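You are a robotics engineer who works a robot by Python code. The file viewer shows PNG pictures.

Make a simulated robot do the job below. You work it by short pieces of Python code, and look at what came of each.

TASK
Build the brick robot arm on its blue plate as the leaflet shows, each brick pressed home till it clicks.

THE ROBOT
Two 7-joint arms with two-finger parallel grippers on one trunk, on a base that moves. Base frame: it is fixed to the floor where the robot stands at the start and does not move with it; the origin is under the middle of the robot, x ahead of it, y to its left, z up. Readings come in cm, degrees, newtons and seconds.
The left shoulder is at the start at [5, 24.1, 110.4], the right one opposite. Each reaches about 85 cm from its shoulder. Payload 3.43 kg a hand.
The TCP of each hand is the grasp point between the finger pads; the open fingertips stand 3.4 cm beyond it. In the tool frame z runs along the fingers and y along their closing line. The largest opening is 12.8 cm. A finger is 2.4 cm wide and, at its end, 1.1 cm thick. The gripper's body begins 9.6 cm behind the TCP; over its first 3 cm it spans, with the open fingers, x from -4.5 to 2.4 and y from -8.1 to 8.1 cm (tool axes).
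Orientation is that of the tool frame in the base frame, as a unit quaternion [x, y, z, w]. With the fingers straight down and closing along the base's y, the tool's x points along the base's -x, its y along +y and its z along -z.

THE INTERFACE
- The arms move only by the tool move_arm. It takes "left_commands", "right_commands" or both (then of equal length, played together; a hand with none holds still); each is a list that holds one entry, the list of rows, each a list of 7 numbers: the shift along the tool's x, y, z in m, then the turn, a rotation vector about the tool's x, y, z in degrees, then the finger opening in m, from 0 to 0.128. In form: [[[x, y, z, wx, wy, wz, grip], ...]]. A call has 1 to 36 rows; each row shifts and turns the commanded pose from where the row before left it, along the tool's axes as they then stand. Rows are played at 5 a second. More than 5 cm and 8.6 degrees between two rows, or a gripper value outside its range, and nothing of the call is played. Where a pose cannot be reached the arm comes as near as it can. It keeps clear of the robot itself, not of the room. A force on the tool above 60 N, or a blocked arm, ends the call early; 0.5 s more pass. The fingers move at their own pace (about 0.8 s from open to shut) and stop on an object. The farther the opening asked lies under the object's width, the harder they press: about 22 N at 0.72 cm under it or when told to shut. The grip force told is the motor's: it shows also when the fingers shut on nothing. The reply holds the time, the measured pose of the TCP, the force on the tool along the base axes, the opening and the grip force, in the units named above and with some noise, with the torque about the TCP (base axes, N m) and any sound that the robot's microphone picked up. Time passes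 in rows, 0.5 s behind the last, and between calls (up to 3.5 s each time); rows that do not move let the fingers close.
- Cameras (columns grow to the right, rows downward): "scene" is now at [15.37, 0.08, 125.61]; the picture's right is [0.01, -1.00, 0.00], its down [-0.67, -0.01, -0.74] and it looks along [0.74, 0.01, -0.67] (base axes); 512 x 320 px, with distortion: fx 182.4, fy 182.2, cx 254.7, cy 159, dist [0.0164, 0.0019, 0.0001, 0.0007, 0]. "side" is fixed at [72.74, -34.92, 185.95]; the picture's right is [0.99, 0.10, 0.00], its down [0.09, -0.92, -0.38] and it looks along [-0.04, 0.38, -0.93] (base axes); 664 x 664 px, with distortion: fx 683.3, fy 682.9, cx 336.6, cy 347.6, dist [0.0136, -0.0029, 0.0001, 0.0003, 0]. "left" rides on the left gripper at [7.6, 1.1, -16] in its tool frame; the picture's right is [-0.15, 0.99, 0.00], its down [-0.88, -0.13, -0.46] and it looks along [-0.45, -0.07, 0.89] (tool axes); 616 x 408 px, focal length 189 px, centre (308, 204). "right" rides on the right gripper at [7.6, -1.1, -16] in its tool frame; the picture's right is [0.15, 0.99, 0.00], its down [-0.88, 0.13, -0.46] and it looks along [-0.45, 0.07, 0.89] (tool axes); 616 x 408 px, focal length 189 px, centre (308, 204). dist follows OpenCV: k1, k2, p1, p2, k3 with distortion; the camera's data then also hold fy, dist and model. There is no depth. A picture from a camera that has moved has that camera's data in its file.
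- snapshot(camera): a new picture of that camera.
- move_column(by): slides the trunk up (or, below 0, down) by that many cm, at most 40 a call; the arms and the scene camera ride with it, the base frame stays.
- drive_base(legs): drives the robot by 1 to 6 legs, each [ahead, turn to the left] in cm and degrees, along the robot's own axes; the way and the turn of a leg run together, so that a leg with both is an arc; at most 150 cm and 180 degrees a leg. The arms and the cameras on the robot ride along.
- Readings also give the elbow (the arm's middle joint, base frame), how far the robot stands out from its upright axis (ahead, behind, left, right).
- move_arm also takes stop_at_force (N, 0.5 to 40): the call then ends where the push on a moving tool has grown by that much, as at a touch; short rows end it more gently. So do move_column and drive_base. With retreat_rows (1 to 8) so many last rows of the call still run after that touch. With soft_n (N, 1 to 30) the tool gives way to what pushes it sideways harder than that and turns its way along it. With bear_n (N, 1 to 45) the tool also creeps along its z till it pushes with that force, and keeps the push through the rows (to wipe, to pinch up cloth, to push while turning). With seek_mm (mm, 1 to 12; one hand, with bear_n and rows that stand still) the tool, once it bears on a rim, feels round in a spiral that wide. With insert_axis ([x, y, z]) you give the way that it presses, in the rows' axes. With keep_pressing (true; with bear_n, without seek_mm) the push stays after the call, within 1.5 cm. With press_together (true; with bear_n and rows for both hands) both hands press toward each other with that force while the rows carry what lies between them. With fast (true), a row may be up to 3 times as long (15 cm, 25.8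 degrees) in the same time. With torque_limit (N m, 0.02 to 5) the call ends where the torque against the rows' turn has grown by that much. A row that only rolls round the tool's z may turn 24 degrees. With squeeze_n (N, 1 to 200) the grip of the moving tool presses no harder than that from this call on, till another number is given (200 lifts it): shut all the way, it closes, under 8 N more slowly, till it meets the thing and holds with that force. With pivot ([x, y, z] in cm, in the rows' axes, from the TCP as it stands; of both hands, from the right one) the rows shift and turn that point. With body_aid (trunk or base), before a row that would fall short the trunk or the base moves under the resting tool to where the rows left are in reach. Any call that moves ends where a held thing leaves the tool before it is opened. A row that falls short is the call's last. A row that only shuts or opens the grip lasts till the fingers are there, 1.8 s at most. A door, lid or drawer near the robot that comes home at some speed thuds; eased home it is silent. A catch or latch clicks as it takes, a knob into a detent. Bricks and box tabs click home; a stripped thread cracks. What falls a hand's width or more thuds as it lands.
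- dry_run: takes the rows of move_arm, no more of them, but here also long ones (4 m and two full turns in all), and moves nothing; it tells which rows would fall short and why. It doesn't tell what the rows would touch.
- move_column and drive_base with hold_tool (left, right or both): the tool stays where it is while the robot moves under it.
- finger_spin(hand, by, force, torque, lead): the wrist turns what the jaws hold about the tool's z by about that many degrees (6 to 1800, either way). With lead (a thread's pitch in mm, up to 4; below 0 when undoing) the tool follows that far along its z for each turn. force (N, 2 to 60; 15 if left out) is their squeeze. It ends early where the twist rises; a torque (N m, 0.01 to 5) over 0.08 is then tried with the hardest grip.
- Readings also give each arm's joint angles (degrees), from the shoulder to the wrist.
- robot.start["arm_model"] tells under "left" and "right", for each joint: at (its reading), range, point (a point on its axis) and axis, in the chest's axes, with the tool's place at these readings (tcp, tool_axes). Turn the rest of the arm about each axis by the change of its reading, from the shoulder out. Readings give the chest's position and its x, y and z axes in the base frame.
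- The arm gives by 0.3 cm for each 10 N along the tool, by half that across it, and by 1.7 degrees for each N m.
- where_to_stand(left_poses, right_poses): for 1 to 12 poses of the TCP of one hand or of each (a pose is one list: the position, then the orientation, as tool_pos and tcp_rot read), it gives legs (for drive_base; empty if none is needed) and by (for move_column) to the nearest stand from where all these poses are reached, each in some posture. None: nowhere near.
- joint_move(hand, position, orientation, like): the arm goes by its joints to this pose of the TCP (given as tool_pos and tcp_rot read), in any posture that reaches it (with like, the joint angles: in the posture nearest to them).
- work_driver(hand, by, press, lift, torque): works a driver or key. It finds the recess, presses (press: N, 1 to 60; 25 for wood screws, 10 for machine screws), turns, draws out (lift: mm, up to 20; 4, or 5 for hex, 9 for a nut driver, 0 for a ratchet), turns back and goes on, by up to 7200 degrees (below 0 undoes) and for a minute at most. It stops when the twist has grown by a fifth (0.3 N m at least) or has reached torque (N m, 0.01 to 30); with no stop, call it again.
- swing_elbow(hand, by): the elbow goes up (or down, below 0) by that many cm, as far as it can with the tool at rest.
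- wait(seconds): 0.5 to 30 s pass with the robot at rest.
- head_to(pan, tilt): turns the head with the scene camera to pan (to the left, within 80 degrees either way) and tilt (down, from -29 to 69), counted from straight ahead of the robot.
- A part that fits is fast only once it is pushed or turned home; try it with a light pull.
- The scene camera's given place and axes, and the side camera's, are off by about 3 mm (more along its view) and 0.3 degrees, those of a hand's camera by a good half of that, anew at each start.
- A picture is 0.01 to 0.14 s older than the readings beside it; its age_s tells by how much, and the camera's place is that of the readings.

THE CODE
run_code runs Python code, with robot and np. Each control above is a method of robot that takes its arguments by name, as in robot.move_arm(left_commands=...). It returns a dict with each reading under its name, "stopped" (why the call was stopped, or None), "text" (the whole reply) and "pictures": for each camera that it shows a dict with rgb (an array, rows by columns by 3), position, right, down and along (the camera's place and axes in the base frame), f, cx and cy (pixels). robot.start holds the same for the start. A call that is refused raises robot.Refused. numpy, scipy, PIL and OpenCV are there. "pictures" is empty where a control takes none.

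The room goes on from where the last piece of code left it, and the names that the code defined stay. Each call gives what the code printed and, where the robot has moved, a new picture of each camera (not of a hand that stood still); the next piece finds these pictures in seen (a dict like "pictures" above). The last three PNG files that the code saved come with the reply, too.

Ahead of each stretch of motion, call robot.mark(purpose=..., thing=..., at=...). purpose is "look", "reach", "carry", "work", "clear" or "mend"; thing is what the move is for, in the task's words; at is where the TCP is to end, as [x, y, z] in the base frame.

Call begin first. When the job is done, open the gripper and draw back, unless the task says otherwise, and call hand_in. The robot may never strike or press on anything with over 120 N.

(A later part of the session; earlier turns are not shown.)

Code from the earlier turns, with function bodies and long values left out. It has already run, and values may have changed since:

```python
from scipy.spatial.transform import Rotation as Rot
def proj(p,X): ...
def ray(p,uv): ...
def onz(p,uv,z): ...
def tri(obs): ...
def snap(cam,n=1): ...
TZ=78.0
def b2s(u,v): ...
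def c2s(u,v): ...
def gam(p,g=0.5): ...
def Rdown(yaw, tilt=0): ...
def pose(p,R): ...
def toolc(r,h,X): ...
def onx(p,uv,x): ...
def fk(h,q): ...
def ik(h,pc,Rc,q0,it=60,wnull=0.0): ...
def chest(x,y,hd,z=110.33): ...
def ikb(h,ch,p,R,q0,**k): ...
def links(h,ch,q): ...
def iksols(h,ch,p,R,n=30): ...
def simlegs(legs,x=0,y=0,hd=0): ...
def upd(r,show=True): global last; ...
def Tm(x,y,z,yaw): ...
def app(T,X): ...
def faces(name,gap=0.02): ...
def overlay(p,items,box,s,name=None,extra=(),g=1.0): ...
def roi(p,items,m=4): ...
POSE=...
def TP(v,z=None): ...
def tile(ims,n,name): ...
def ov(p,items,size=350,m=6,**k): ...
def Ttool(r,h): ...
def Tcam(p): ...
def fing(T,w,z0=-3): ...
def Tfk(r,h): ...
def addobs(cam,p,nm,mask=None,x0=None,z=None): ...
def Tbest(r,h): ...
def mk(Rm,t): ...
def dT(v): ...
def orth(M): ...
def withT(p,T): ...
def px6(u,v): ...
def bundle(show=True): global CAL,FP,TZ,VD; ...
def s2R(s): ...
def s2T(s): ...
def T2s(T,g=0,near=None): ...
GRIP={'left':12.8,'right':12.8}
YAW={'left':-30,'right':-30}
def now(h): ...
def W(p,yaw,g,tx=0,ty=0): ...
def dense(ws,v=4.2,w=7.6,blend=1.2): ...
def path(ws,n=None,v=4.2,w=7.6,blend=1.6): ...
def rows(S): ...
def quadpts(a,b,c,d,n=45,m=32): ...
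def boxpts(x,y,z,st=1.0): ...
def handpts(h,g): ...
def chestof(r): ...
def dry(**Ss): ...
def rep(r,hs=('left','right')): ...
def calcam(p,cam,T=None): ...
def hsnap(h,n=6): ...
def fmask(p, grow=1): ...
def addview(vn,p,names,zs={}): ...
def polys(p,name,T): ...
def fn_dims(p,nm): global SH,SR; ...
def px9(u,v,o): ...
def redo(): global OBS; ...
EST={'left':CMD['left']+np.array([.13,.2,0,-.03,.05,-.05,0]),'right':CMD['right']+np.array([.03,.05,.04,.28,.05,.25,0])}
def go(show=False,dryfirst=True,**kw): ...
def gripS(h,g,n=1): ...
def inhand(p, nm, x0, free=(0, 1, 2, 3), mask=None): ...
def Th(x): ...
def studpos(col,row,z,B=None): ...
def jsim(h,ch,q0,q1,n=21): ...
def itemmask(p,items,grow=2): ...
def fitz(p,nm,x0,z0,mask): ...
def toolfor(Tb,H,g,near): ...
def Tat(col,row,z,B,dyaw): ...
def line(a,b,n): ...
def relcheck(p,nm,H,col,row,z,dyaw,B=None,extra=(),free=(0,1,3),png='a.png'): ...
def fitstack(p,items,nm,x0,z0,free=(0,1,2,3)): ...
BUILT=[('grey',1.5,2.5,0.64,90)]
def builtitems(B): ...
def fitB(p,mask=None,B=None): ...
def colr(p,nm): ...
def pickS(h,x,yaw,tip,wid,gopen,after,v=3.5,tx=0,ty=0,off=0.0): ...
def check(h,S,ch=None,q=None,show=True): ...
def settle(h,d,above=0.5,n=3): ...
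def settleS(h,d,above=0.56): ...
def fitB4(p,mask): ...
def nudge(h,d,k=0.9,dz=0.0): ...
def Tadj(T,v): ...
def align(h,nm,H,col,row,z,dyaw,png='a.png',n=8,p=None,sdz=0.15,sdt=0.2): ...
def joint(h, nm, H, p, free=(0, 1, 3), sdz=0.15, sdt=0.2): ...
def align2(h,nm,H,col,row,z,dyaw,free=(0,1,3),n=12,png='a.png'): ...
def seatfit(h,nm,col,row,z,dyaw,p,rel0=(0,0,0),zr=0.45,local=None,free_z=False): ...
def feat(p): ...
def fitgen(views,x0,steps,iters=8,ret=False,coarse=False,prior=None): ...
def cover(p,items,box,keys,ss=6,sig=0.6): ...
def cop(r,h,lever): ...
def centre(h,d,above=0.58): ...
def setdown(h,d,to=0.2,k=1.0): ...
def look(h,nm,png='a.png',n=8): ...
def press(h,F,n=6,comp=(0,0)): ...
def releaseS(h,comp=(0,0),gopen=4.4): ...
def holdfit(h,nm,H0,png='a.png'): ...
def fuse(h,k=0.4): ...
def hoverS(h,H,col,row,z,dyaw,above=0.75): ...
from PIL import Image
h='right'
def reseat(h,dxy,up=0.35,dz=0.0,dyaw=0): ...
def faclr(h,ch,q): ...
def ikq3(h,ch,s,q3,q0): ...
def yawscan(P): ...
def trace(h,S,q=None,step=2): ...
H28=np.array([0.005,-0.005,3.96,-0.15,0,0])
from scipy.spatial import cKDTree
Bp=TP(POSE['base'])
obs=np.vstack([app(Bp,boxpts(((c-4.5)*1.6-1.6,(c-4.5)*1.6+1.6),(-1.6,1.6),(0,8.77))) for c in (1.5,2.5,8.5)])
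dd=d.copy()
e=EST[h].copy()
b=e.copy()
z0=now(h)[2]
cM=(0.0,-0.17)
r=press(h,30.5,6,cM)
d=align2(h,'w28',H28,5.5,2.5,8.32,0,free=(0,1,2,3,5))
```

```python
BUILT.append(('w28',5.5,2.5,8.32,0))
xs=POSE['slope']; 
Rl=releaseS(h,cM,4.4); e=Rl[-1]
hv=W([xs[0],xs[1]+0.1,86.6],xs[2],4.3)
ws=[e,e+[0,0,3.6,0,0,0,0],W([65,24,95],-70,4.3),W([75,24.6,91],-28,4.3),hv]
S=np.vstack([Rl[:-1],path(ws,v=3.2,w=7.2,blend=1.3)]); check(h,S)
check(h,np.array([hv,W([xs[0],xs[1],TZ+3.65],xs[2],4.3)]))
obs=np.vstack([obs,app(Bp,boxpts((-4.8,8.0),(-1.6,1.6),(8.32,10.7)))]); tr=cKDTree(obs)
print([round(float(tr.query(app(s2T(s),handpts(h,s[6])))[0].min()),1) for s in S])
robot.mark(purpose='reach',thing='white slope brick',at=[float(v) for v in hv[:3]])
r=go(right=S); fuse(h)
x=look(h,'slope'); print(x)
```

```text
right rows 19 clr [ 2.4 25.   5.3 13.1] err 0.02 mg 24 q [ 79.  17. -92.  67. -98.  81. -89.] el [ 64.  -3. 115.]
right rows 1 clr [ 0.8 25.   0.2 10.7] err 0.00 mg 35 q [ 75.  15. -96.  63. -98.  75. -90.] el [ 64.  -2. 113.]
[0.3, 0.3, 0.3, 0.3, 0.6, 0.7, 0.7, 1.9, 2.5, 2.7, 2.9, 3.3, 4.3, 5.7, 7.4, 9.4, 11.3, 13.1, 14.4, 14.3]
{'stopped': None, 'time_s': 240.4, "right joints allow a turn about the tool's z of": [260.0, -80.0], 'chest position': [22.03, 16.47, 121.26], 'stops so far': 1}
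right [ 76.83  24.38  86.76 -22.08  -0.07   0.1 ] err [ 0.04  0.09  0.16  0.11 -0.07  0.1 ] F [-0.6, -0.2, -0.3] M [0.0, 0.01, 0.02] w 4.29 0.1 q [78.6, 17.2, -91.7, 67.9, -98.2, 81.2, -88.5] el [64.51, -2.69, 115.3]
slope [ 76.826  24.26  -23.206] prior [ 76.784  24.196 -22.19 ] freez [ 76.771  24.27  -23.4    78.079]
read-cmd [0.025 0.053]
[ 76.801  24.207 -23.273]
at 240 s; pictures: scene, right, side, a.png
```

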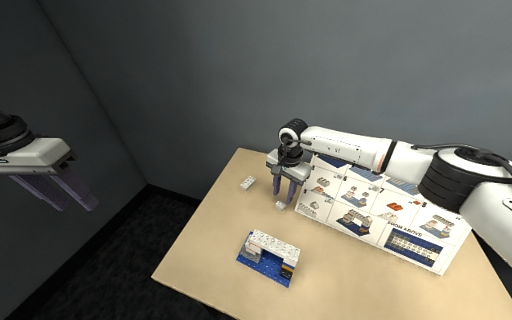

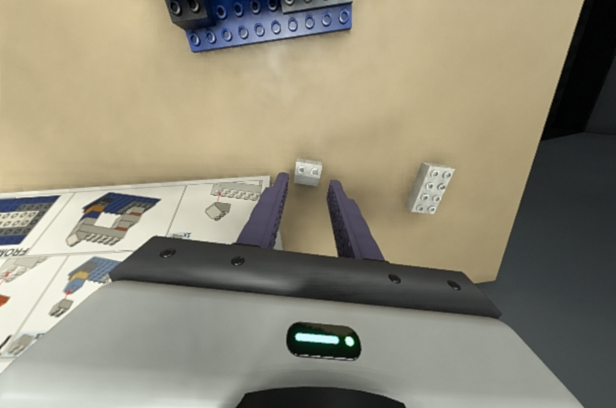

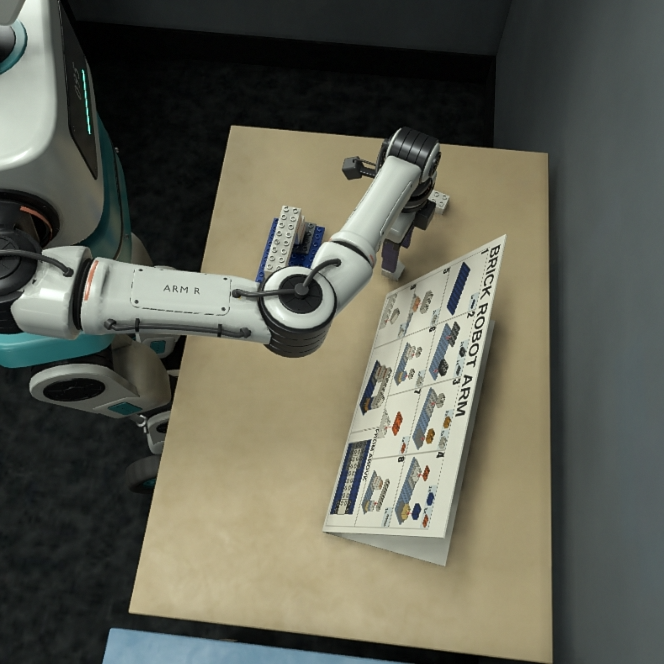

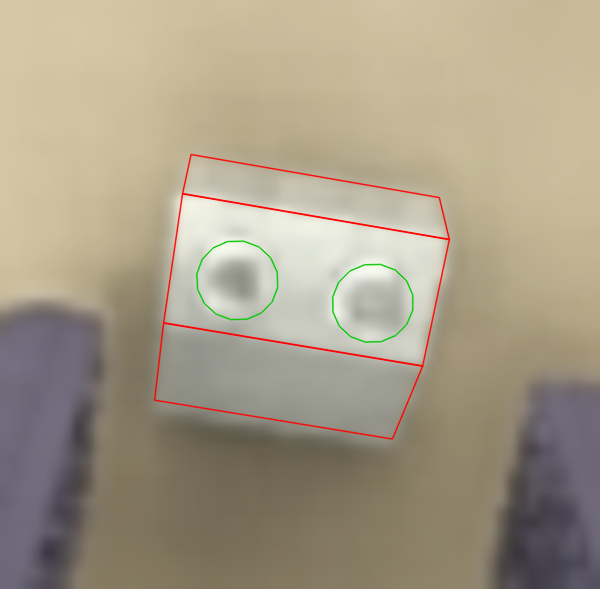

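```python
ps=calcam(snap('side',16),'side'); feat(ps)
pc=calcam(snap('scene',24),'scene'); feat(pc)
pl=hsnap('left',24); feat(pl)
pr=hsnap('right',16)
Bs=fitB(ps); print('side',Bs); Bc=fitB(pc); print('scene',Bc); Bl=fitB(pl); print('left',Bl)
def cr(p,items,size,m=6,g=0.9):
    b=roi(p,items,m); a=np.clip(255*(p['f32']/255)**g,0,255).astype(np.uint8)
    im=Image.fromarray(a).crop([int(v) for v in b]); k=size/max(im.size); return im.resize((int(im.size[0]*k),int(im.size[1]*k)),Image.LANCZOS)
ims=[cr(ps,builtitems(Bs),650),cr(pc,builtitems(Bc),650),cr(pl,builtitems(Bl),650)]
Wd=sum(i.size[0] for i in ims); out=Image.new('RGB',(Wd,650)); xo=0
for i in ims: out.paste(i,(xo,0)); xo+=i.size[0]
out.save('a.png')
tile([ov(ps,builtitems(Bs),650),ov(pc,builtitems(Bc),650),ov(pl,builtitems(Bl),650)],3,'b.png')
Image.fromarray(pr['rgb'][170:300,0:290]).rotate(180).resize((1740,780),Image.LANCZOS).save('c.png')
```

```text
side [ 58.047  24.404 -96.531]
scene [ 58.237  24.377 -96.558]
left [ 58.156  24.238 -96.443]
at 240 s; pictures: a.png, b.png, c.png
```

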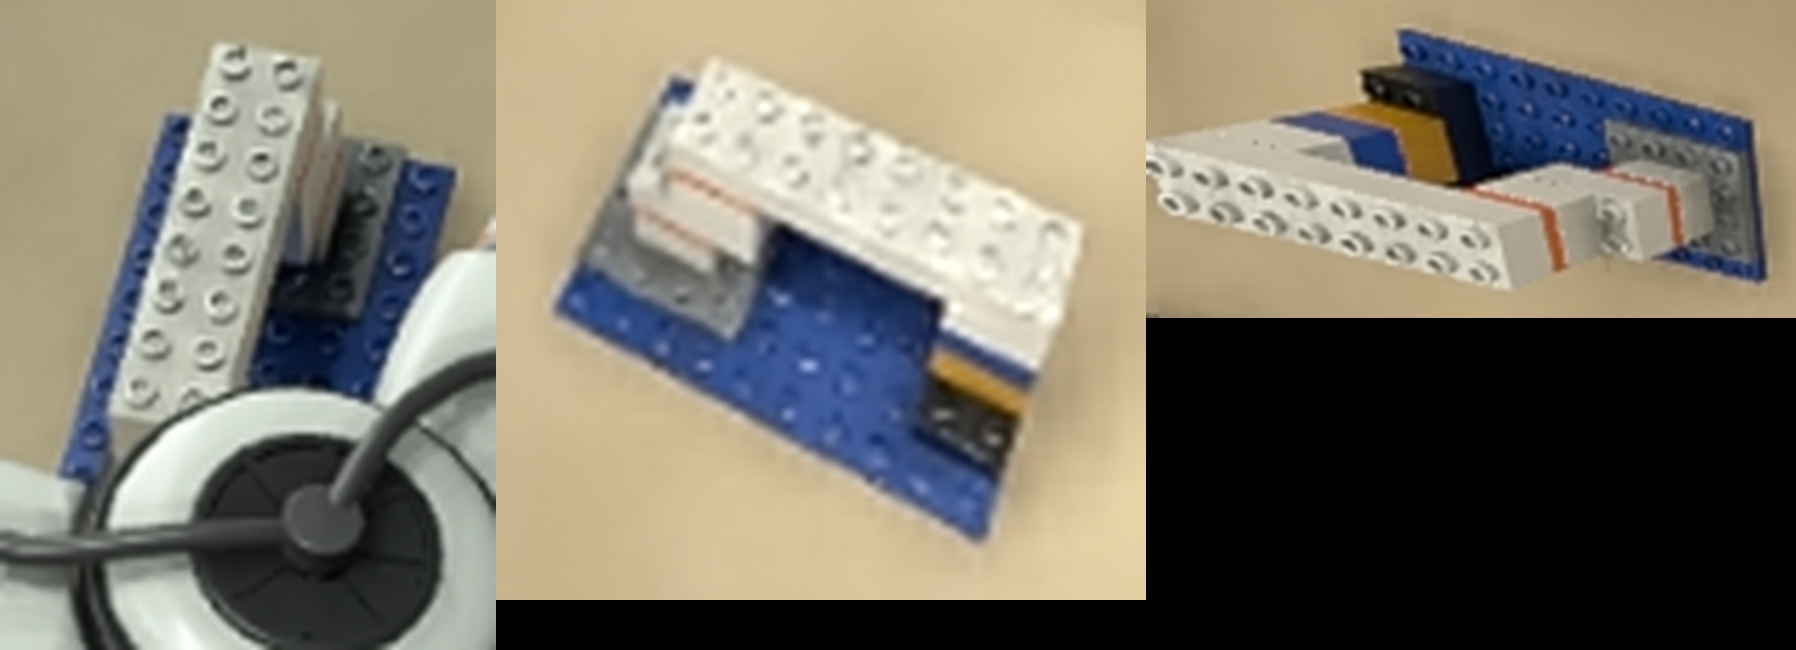

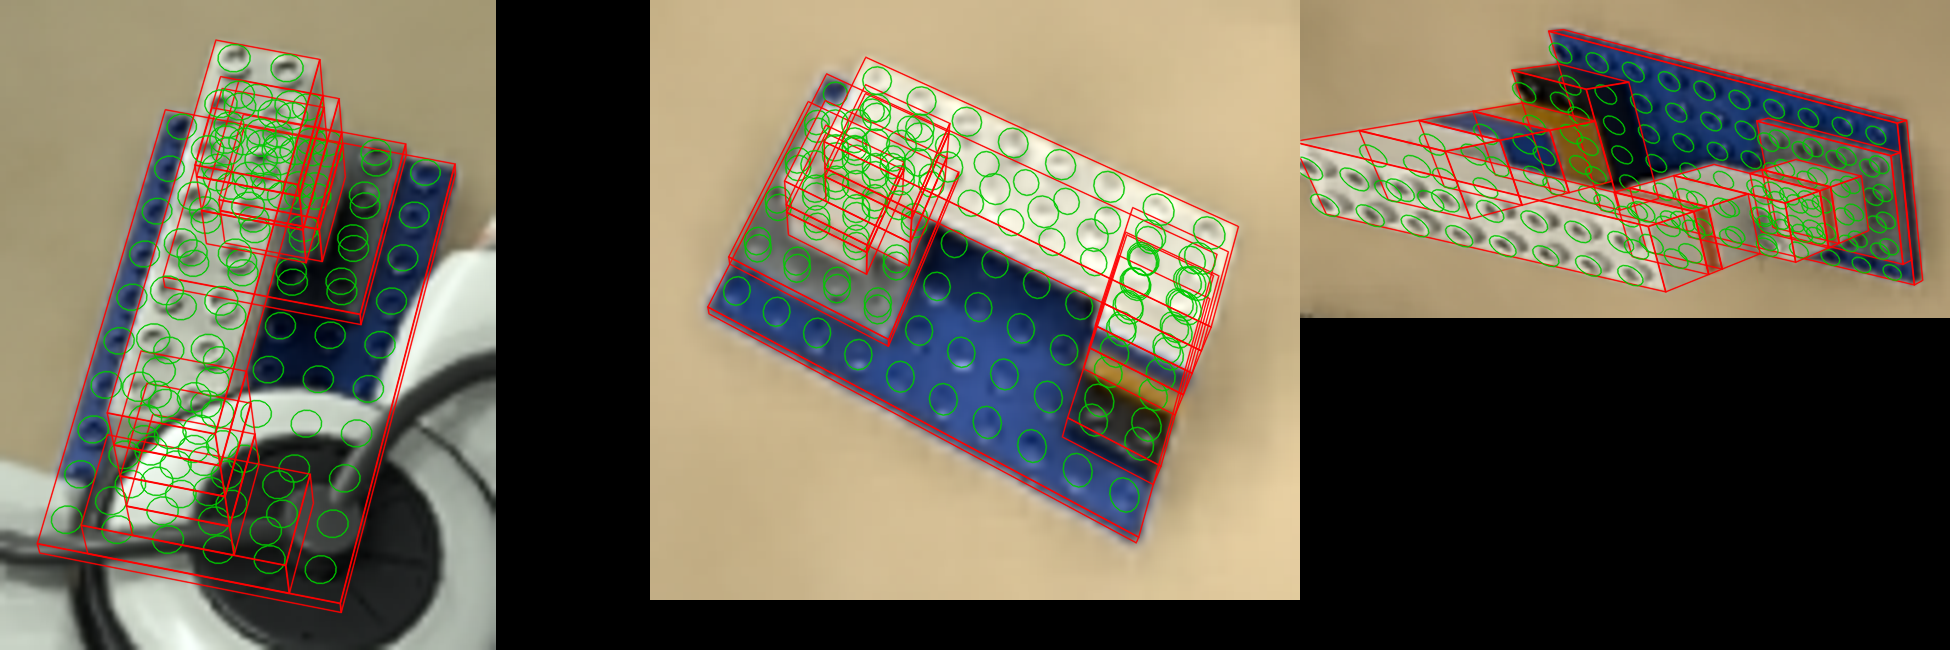

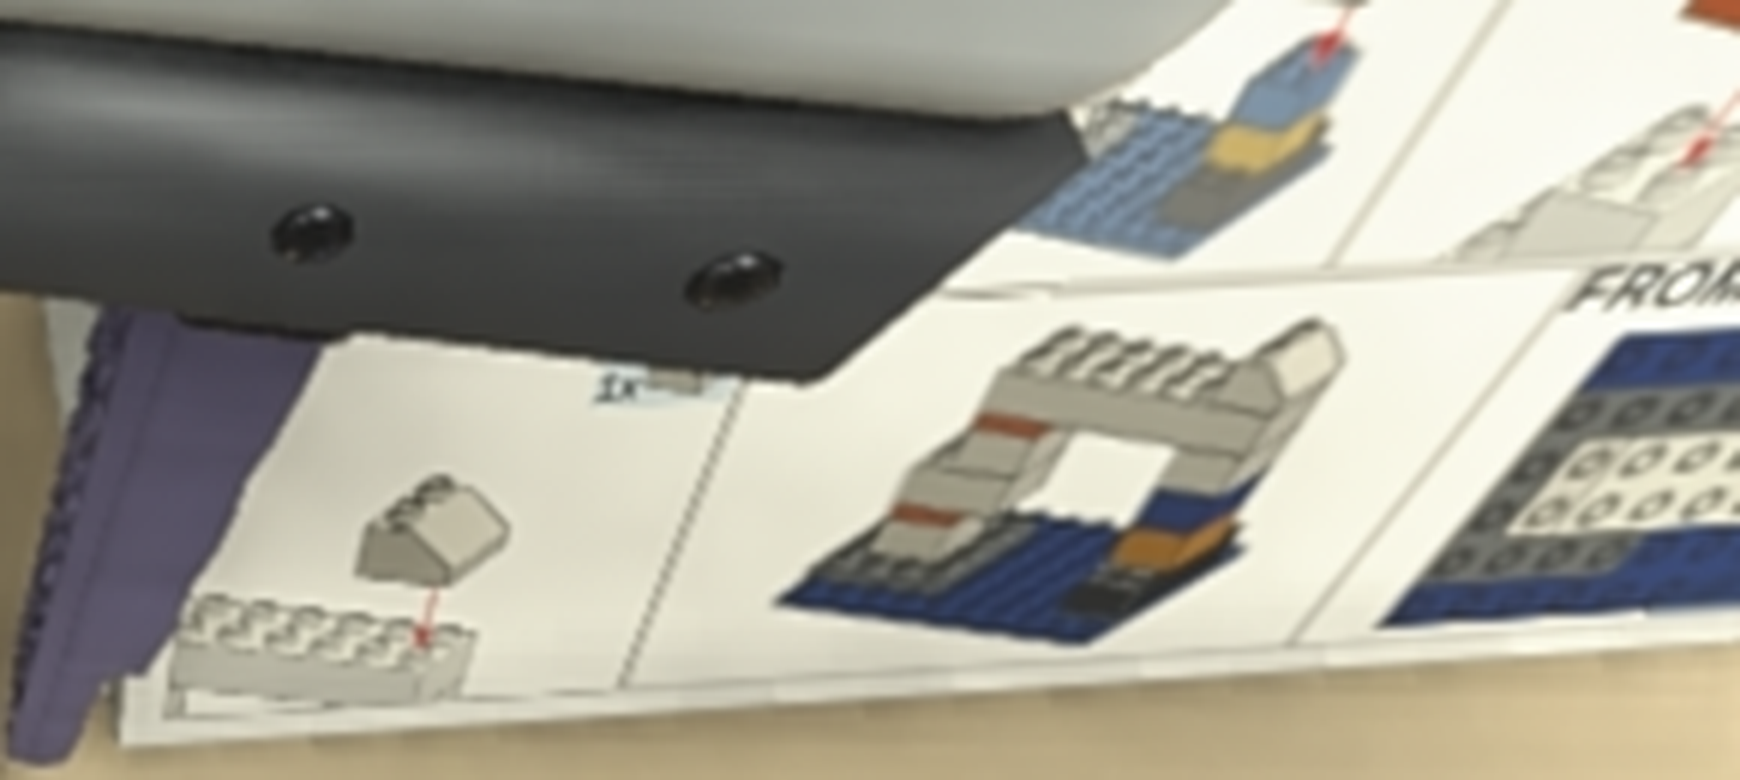

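```python
x[2]=-22.9
S=pickS(h,x,x[2],0.3,3.2,4.3,[],off=0.1); print(S.round(2)); check(h,S)
robot.mark(purpose='reach',thing='white slope brick',at=[float(v) for v in S[-1,:3]])
r=go(right=S)
Hs=holdfit(h,'slope',np.array([0.1,0,3.72,0,0,0.]))
```

```text
[[ 76.8   24.33  86.67 -22.15  -0.03   0.04   4.3 ]
 [ 76.81  24.31  86.21 -22.24  -0.02   0.03   4.3 ]
 [ 76.85  24.25  84.89 -22.52  -0.01   0.02   4.3 ]
 [ 76.88  24.19  83.38 -22.8   -0.     0.01   4.3 ]
 [ 76.89  24.17  82.06 -22.9   -0.     0.     4.3 ]
 [ 76.89  24.17  81.61 -22.9    0.     0.     4.3 ]
 [ 76.89  24.17  81.61 -22.9    0.     0.     2.2 ]
 [ 76.89  24.17  81.61 -22.9    0.     0.     2.2 ]]
right rows 7 clr [ 0.8 24.9  0.3 10.6] err 0.02 mg 34 q [  74.   15.  -94.   63. -101.   76.  -90.] el [ 64.  -2. 113.]
{'stopped': None, 'time_s': 242.5, 'left_mean force': [0.1, 0.07, -0.37], 'right_mean force': [0.0, 0.07, 0.07], "right joints allow a turn about the tool's z of": [280.0, -80.0], 'chest position': [22.03, 16.47, 121.26], 'stops so far': 1}
right [ 76.97  24.12  81.64 -22.67  -0.01   0.  ] err [ 0.08 -0.05  0.03  0.23 -0.01  0.  ] F [0.3, -0.3, 0.2] M [0.01, 0.01, 0.01] w 3.07 20.0 q [74.0, 15.5, -93.5, 63.1, -100.5, 76.2, -89.9] el [63.94, -1.83, 112.5]
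H [0.036 0.12  3.72  0.82  0.    0.   ] freez [0.233 0.103 3.232 0.454 0.    0.   ]
at 243 s; pictures: scene, right, side, a.png
```

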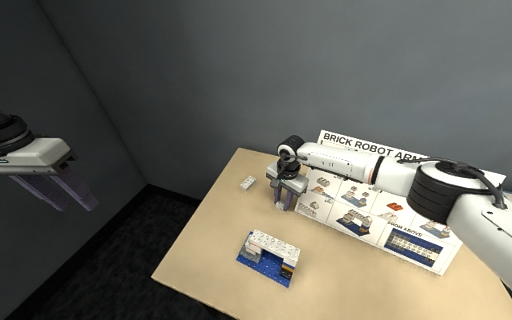

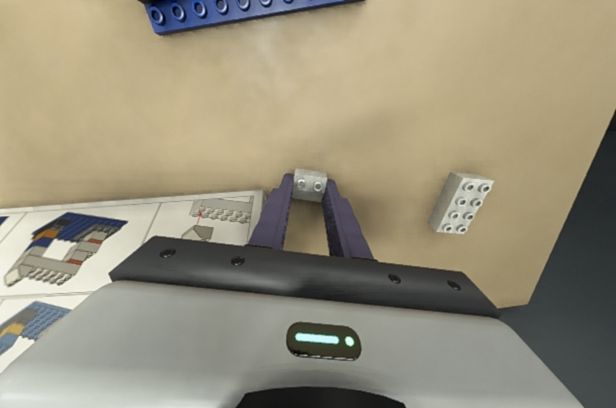

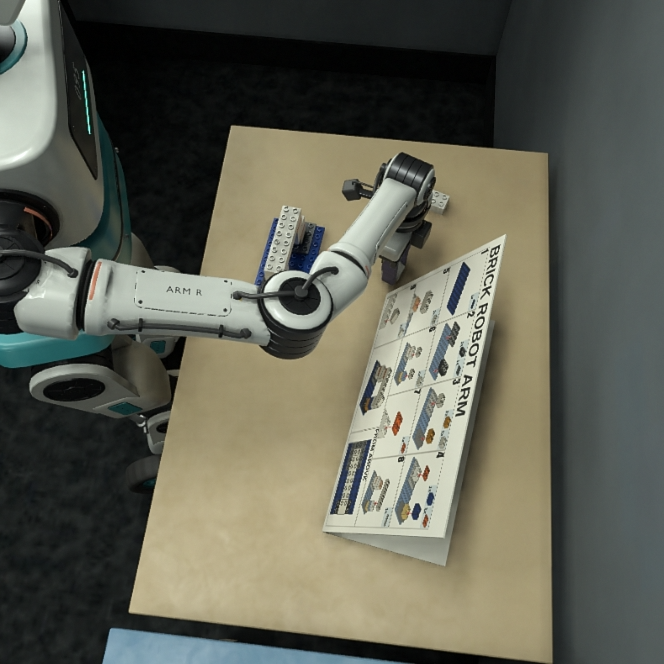

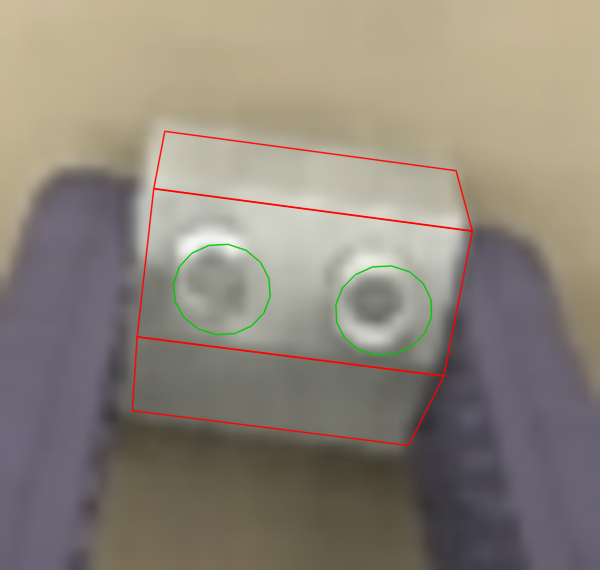

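```python
p=holdfit.p
Hx=inhand(p,'slope',np.array([0.12,0.0,3.72,-0.3,0,0.]),(0,)); print(Hx)
tile([ov(p,[('slope',p['T']@Th(np.array([xx,0.01,3.72,-0.3,0,0])))],600,m=8,g=1.0) for xx in (0.05,0.12,0.19)],3,'a.png')
```

```text
[ 0.123  0.     3.72  -0.3    0.     0.   ]
at 243 s; pictures: a.png
```

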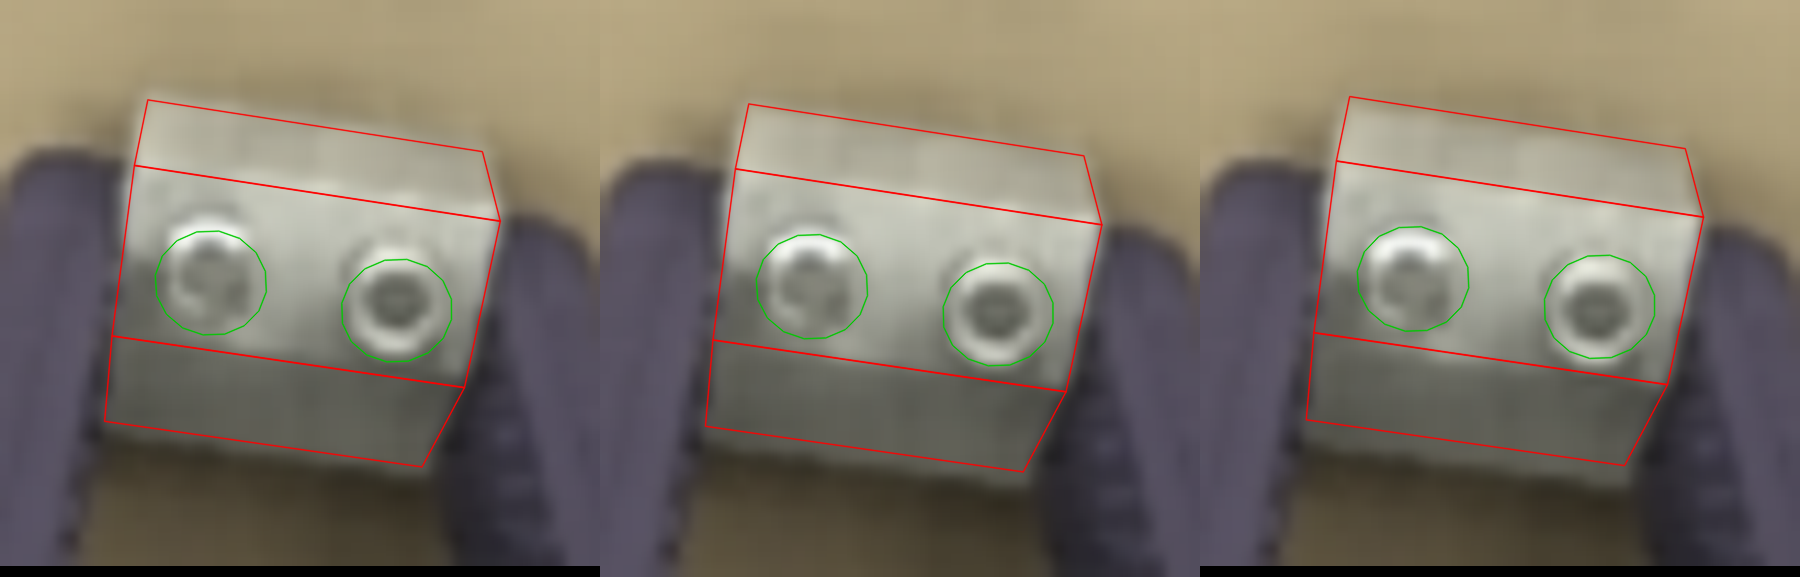

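```python
Hs=np.array([0.12,0.005,3.72,-0.3,0,0])
POSE['base']=[58.045,24.46,-96.8]
YAW[h]=-97; sT=hoverS(h,Hs,8.5,2.5,10.24,0,0.85); YAW[h]=EST[h][3]; print(sT)
e=EST[h].copy(); G=2.2
ws=[e,e+[-0.3,0.2,4,0,0,0,0],W([70,22.5,93.5],-52,G),W([59.5,18.6,95.5],-92,G),sT+[0,0,1.2,0,0,0,0],sT]
S=path(ws,v=3.2,w=7,blend=1.3); S=np.vstack([S,S[-1:]]); check(h,S)
print([round(float(tr.query(app(s2T(s)@Th(Hs),boxpts((-1.6,1.6),(-1.6,1.6),(0,1.9))))[0].min()),1) for s in S])
robot.mark(purpose='carry',thing='white slope brick',at=[float(v) for v in sT[:3]])
r=go(right=S); fuse(h)
d=align2(h,'slope',Hs,8.5,2.5,10.24,0,free=(0,)); print(d)
```

```text
[ 57.269  17.986  92.719 -96.5     0.      0.      2.2  ]
right rows 15 clr [ 1.8 24.9  0.3 10.6] err 0.02 mg 21 q [  79.   33.  -89.  123. -100.   91.   24.] el [ 64. -11. 116.]
[15.1, 15.0, 14.5, 13.2, 11.6, 10.0, 8.5, 7.0, 5.5, 4.1, 3.1, 2.9, 2.7, 1.3, 0.4, 0.4]
{'stopped': None, 'time_s': 245.8, "right joints allow a turn about the tool's z of": [150.0, -190.0], 'chest position': [22.0, 16.45, 120.9], 'stops so far': 1}
right [ 57.34  17.92  92.74 -96.61   0.11  -0.1 ] err [ 0.07 -0.07  0.02 -0.11  0.11 -0.1 ] F [-1.3, -0.1, 0.5] M [0.02, -0.04, -0.01] w 3.07 20.2 q [80.5, 33.3, -89.4, 122.4, -99.0, 90.4, 23.6] el [64.23, -11.15, 116.68]
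joint: H [ 0.109  0.005  3.72  -0.3  ] rel [0.009 0.06  0.846] [-0.078  0.07  -0.145]
base [ 58.053  24.398 -96.734] tool z,tilt [92.726  0.059  0.06 ] (read [92.74   0.108 -0.099] cmd [92.728  0.043 -0.04 ] )
  rel [-0.004  0.056  0.857] [-0.059  0.06  -0.172]
[-0.056  0.003 -0.857  0.172  0.     0.     0.   ]
at 246 s; pictures: scene, right, side, a.png
```

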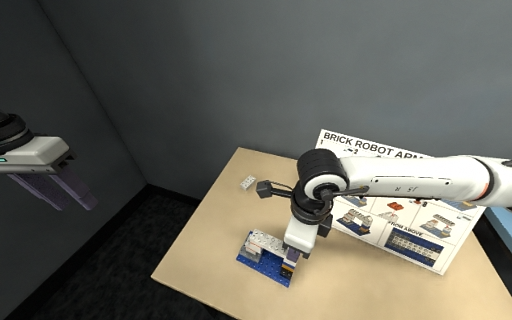

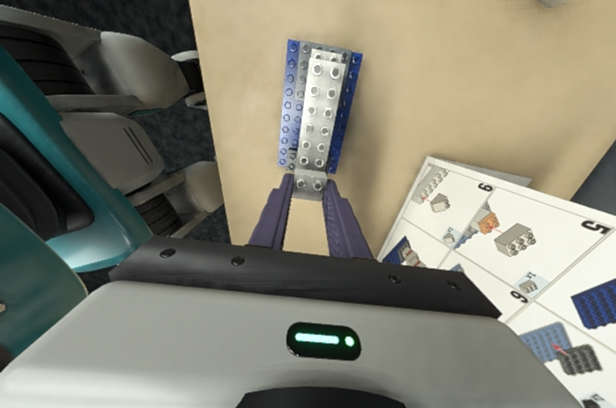

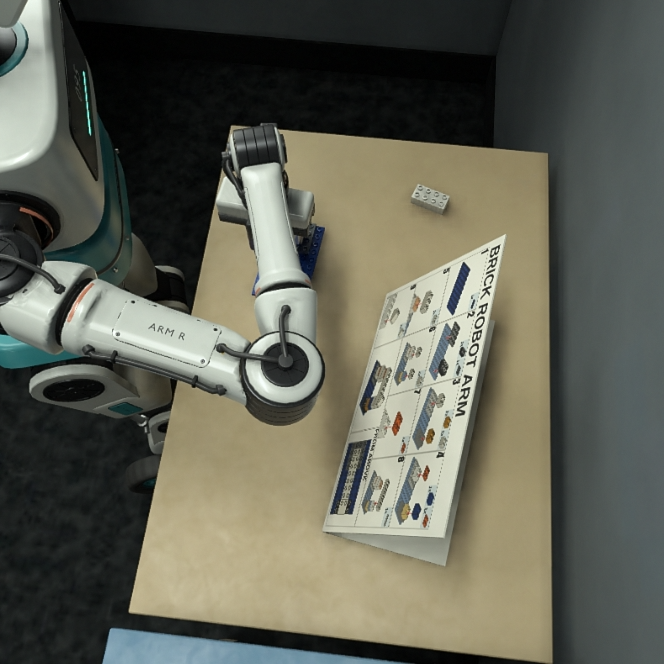

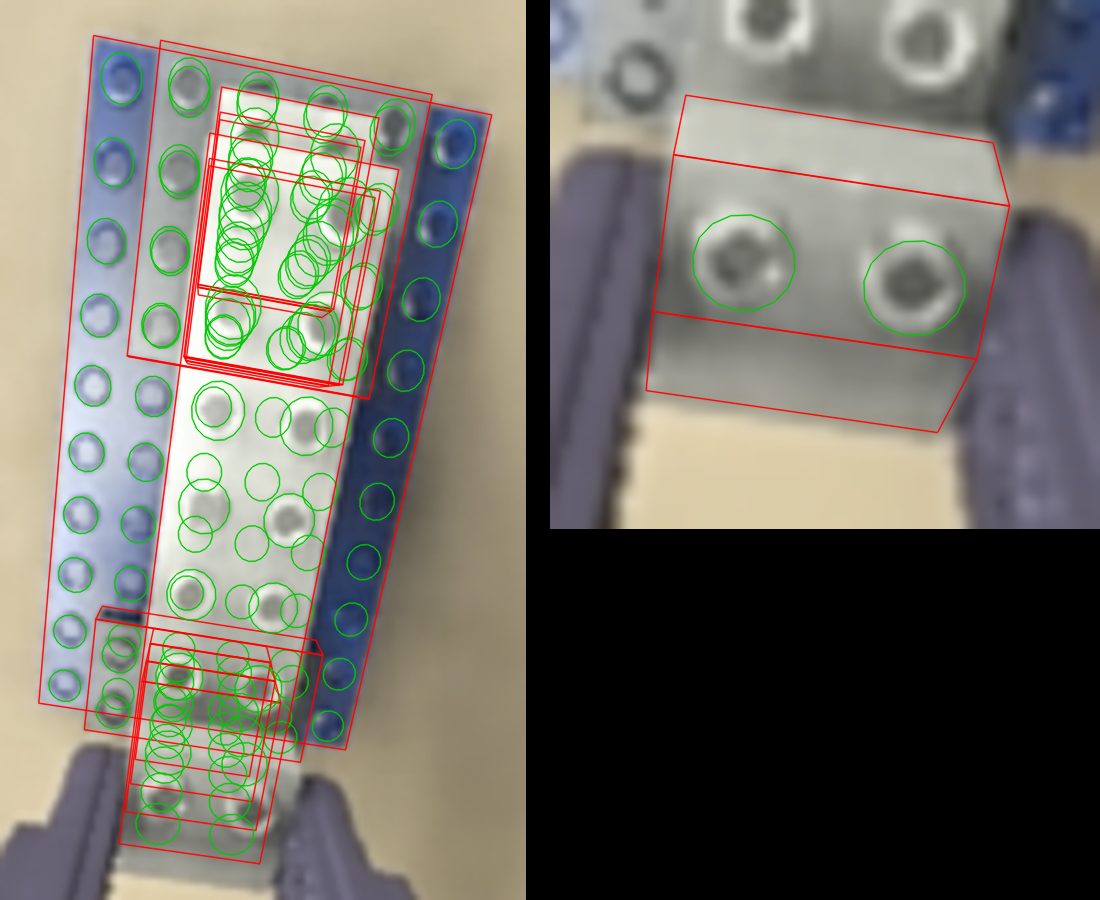

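```python
robot.mark(purpose='carry',thing='white slope brick',at=[float(v) for v in (EST[h][:3]+d[:3]+[0,0,.3])])
dd=d.copy(); dd[:2]=[-0.005,0.0]
r=setdown(h,dd,to=0.19)
d=align2(h,'slope',Hs,8.5,2.5,10.24,0,free=(0,)); print(d)
```

```text
{'stopped': None, 'time_s': 246.9, 'left_mean force': [-0.14, 0.15, 0.09], 'right_mean force': [0.24, 0.1, 1.7], "right joints allow a turn about the tool's z of": [150.0, -190.0], 'chest position': [22.0, 16.45, 120.91], 'stops so far': 1}
right [ 57.33  17.9   92.13 -96.61   0.11  -0.12] err [ 0.04 -0.06  0.07 -0.07  0.06 -0.08] F [0.2, -0.7, 1.6] M [0.01, 0.0, -0.01] w 3.07 20.3 q [79.9, 33.3, -90.0, 122.2, -99.9, 89.9, 23.5] el [64.23, -11.59, 116.21]
joint: H [ 0.106  0.005  3.72  -0.3  ] rel [0.061 0.033 0.276] [-0.111 -0.02  -0.136]
base [ 58.062  24.422 -96.732] tool z,tilt [92.143  0.163 -0.041] (read [92.128  0.106 -0.122] cmd [92.061  0.043 -0.04 ] )
  rel [0.044 0.035 0.274] [-0.163 -0.042 -0.181]
[-0.029  0.048 -0.274  0.181  0.     0.     0.   ]
at 247 s; pictures: scene, right, side, a.png
```

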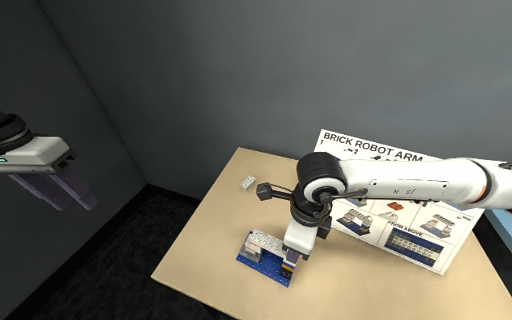

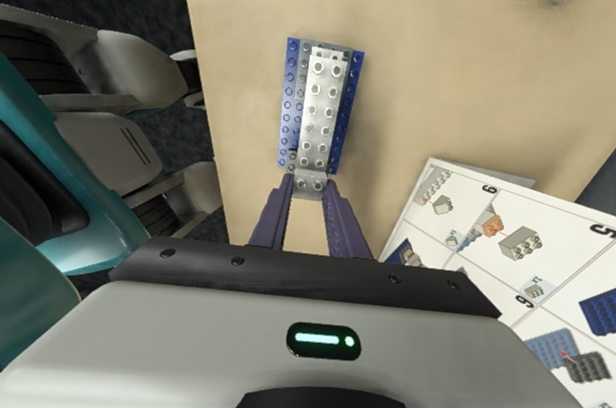

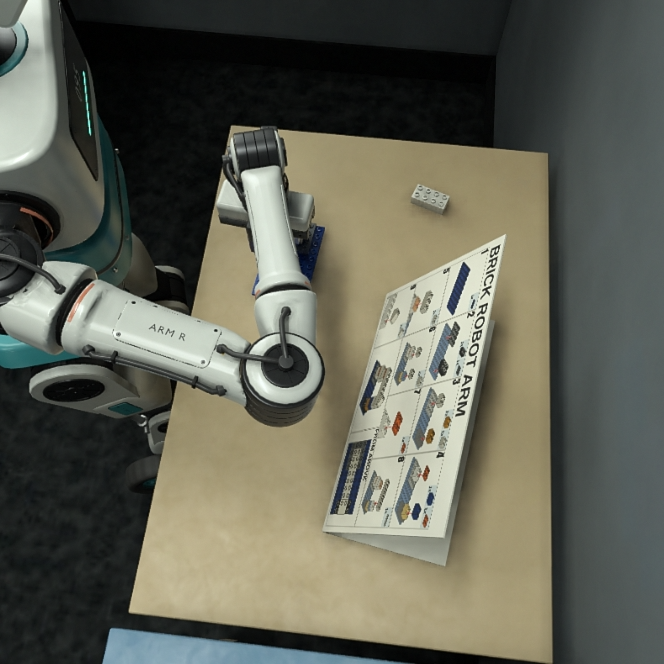

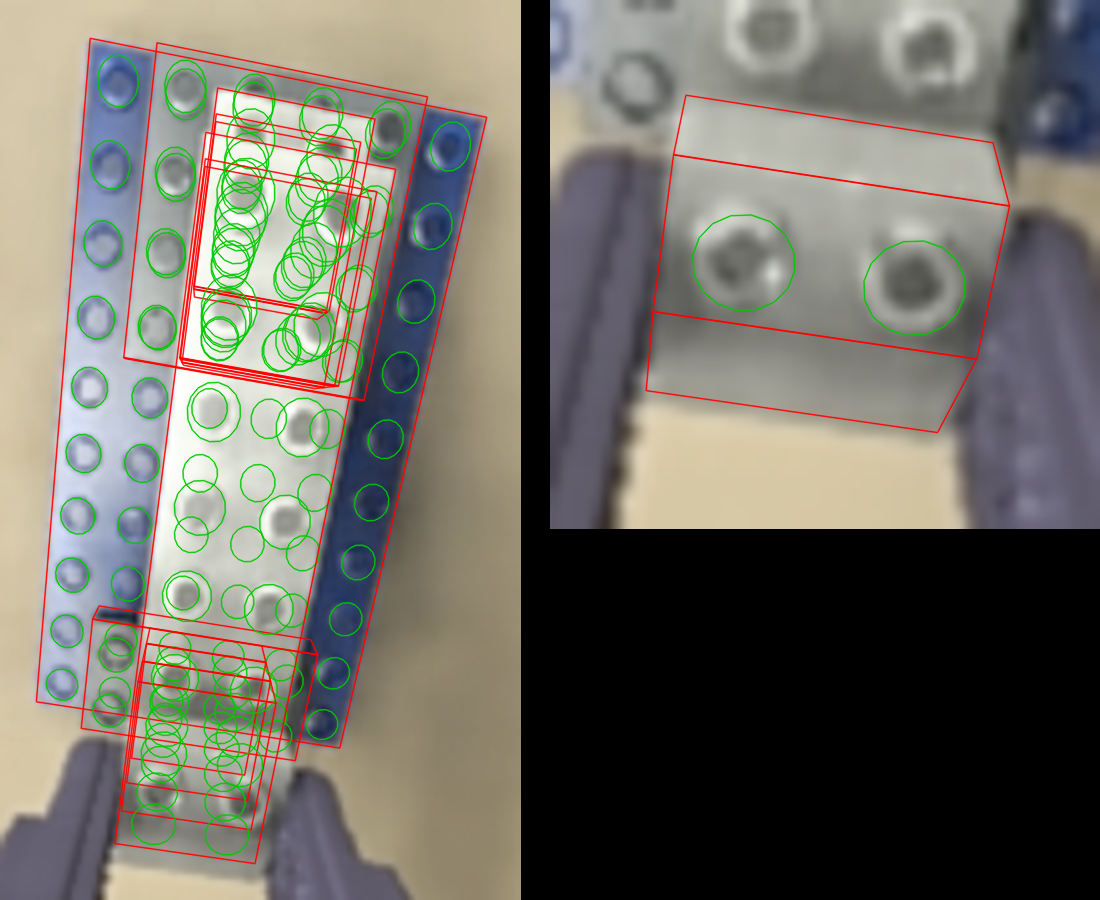

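```python
robot.mark(purpose='work',thing='white slope brick',at=[float(v) for v in (EST[h][:3]-[0,0,0.2])])
z0=now(h)[2]; cM=(0.0,-0.14)
r=press(h,29.5,6,cM); print('sank',z0-now(h)[2])
d=align2(h,'slope',Hs,8.5,2.5,10.24,0,free=(0,)); print(d)
```

```text
{'stopped': None, 'time_s': 248.3, 'left_mean force': [0.28, -0.39, 0.17], 'right_mean force': [-2.44, -3.54, 28.12], "right joints allow a turn about the tool's z of": [160.0, -190.0], 'chest position': [21.79, 16.43, 120.96], 'heard': 'click', 'stops so far': 1}
right [ 57.28  17.86  91.73 -96.4   -0.13   0.18] err [-0.01  0.05 -0.33  0.14 -0.17  0.22] F [-2.4, -3.2, 28.7] M [-0.04, 0.1, 0.02] w 3.07 20.0 q [79.2, 33.5, -90.3, 122.1, -100.9, 89.4, 23.0] el [64.11, -11.55, 115.91]
HEARD click cop [-0.014  0.307]
sank 0.3995524503175716
joint: H [ 0.083  0.005  3.72  -0.3  ] rel [ 0.079  0.041 -0.115] [ 0.113  0.255 -0.002]
base [ 58.011  24.395 -96.666] tool z,tilt [91.73  -0.089  0.255] (read [91.729 -0.127  0.177] cmd [90.38   0.043 -0.04 ] )
  rel [ 0.034  0.041 -0.138] [ 0.087  0.255 -0.037]
[-0.037  0.039  0.138  0.037  0.     0.     0.   ]
at 248 s; pictures: scene, right, side, a.png
```

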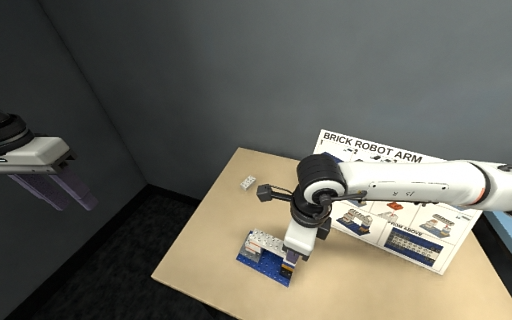

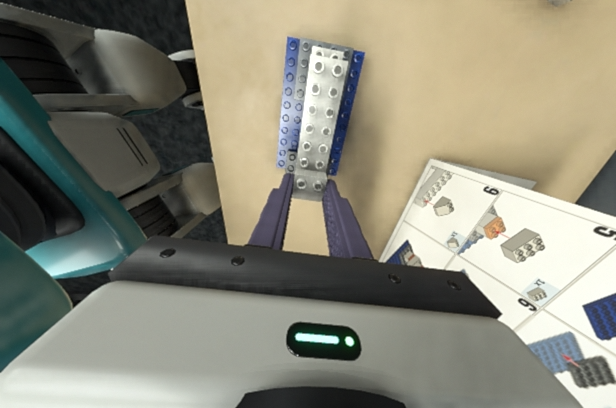

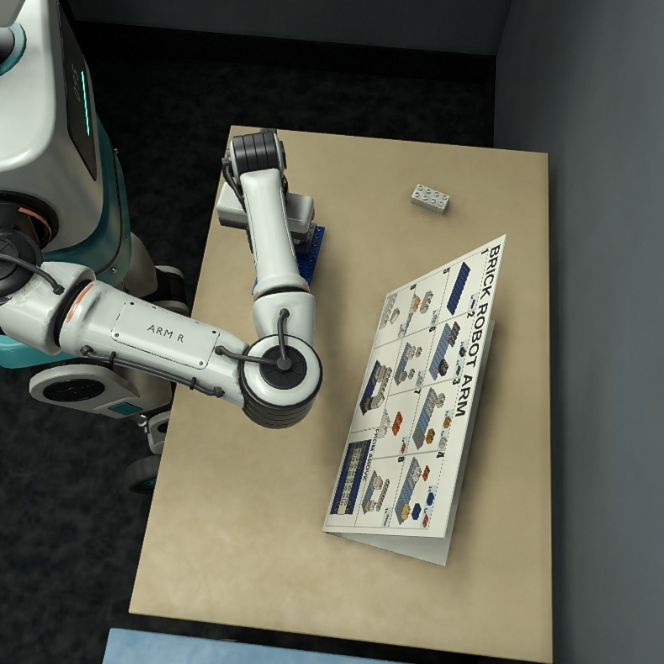

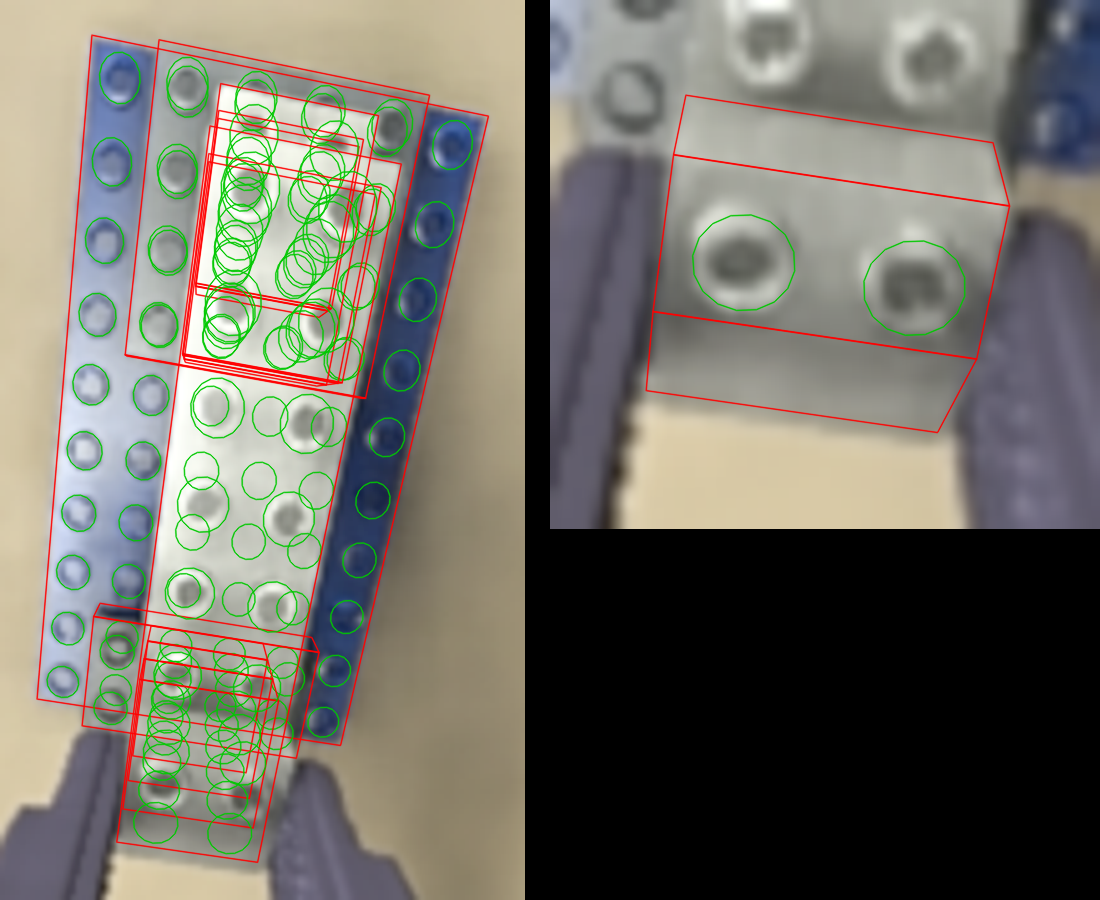

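```python
BUILT.append(('slope',8.5,2.5,10.24,0))
def levelfit(p,h,mask=None,skip=('slope',)):
    feat(p); s0=T2s(p['T'],GRIP[h],YAW[h]); T0=s2T(s0)
    def f(x):
        T=Tadj(T0,x[3:6]); it=[]
        for n,M in builtitems(x[:3]):
            if n in skip: continue
            if n=='w28':
                D=np.eye(4); D[:3,:3]=Rot.from_euler('y',np.degrees(np.arctan((x[6]-x[7])/9.6)),degrees=True).as_matrix(); D[2,3]=(x[6]+x[7])/2; M=M@D
            it.append((n,M))
        return calcam(p,h,T),it
    x0=[*POSE['base'],0,0,0,0,0]
    return fitgen([(f,mask)],x0,[.04,.04,.3,.08,.3,.3,.08,.08],iters=10,prior=(x0,[9,9,99,.15,.2,.2,9,9]),ret=True)
p=hsnap(h,24); feat(p); m=fmask(p)&itemmask(p,[('slope',p['T']@Th(Hs))],3)
x,sd=levelfit(p,h,m); print('right cam: lift at orange end, at black end',x[6:],sd[6:],x[:6])
pl=hsnap('left',32); x,sd=levelfit(pl,'left',None,skip=()); print('left cam',x[6:],sd[6:],x[:6])
cr(pl,builtitems(x[:3]),1300,g=1.0).save('a.png')
```

```text
right cam: lift at orange end, at black end [-0.069  0.071] [0.025 0.031] [ 58.016  24.374 -96.728  -0.011  -0.051   0.039]
left cam [-0.034 -0.048] [0.012 0.022] [ 58.054  24.426 -96.527   0.043  -0.186   0.109]
at 248 s; pictures: a.png
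```

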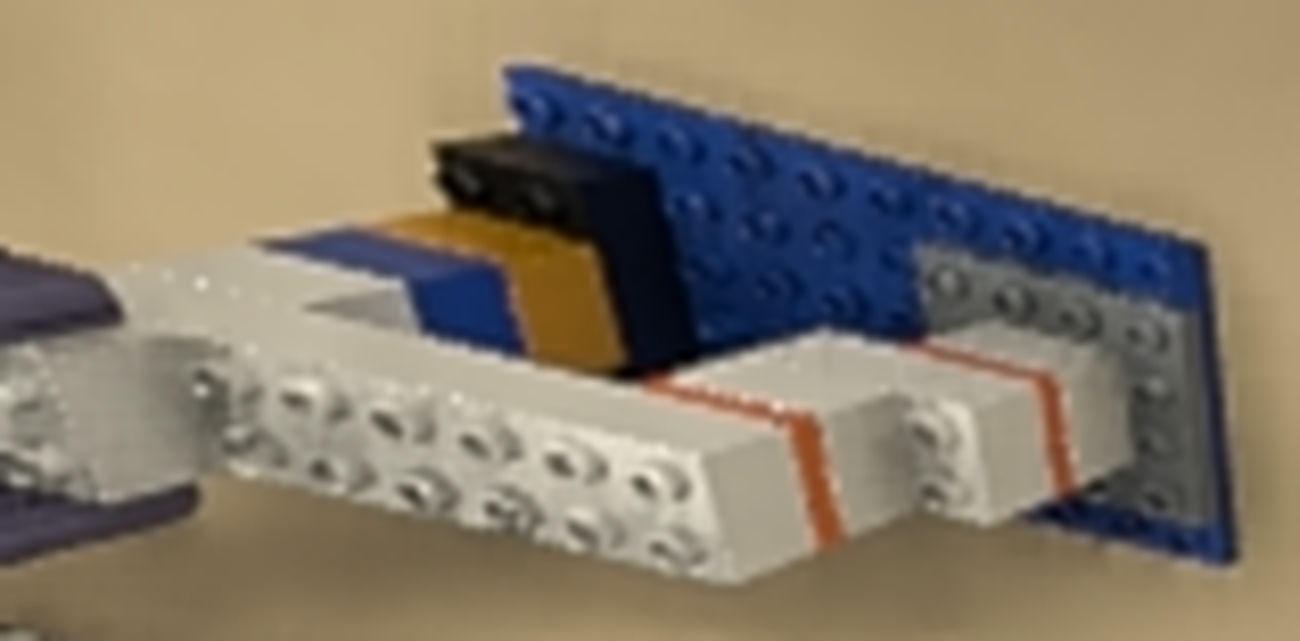

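```python
Rl=releaseS(h,cM,4.6); e=Rl[-1]
fin=W([57,-2,100],-110,6.0)
ws=[e,e+[0,-0.2,4.5,0,0,0,0.2],W([57,10,99.5],-101,5.4),fin]
S=np.vstack([Rl[:-1],path(ws,v=3.2,blend=1.3)]); check(h,S)
robot.mark(purpose='clear',thing='brick robot arm',at=[float(v) for v in fin[:3]])
r=go(right=S); fuse(h)
ps=calcam(snap('side',16),'side'); feat(ps); pc=calcam(snap('scene',24),'scene'); feat(pc); pr=hsnap('right',16); feat(pr); pl=hsnap('left',16); feat(pl)
Bs=fitB(ps); print('base now',Bs)
ims=[cr(ps,builtitems(Bs),700),cr(pc,builtitems(Bs),700),cr(pr,builtitems(Bs),700)]
out=Image.new('RGB',(sum(i.size[0] for i in ims),700)); xo=0
for i in ims: out.paste(i,(xo,0)); xo+=i.size[0]
out.save('a.png')
top=[it for it in builtitems(Bs) if it[0] in ('base','w28','slope')]
tile([ov(ps,top,700),ov(pc,top,700),ov(pl,top,700)],3,'b.png')
p0=robot.start['pictures']['side']
Image.fromarray(((ps['rgb'].astype(float)+p0['rgb'])/2).astype(np.uint8)).resize((996,996),Image.BICUBIC).save('c.png')
```

```text
right rows 15 clr [17.5 42.8  9.1 19.4] err 0.02 mg 1 q [ 86.  79. -79. 143. -85.  95.  11.] el [ 51. -31. 121.]
{'stopped': None, 'time_s': 252.0, "right joints allow a turn about the tool's z of": [160.0, -180.0], 'chest position': [22.0, 16.44, 120.92], 'stops so far': 1}
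right [  57.02   -1.99  100.11 -109.86   -0.08    0.07] err [ 0.02  0.01  0.11  0.14 -0.08  0.07] F [-0.5, 0.6, 0.0] M [-0.01, -0.02, 0.01] w 6.02 0.1 q [84.1, 79.5, -76.4, 143.1, -84.5, 95.5, 11.5] el [50.77, -31.2, 120.76]
base now [ 58.047  24.268 -96.673]
at 252 s; pictures: scene, right, side, a.png, c.png
```

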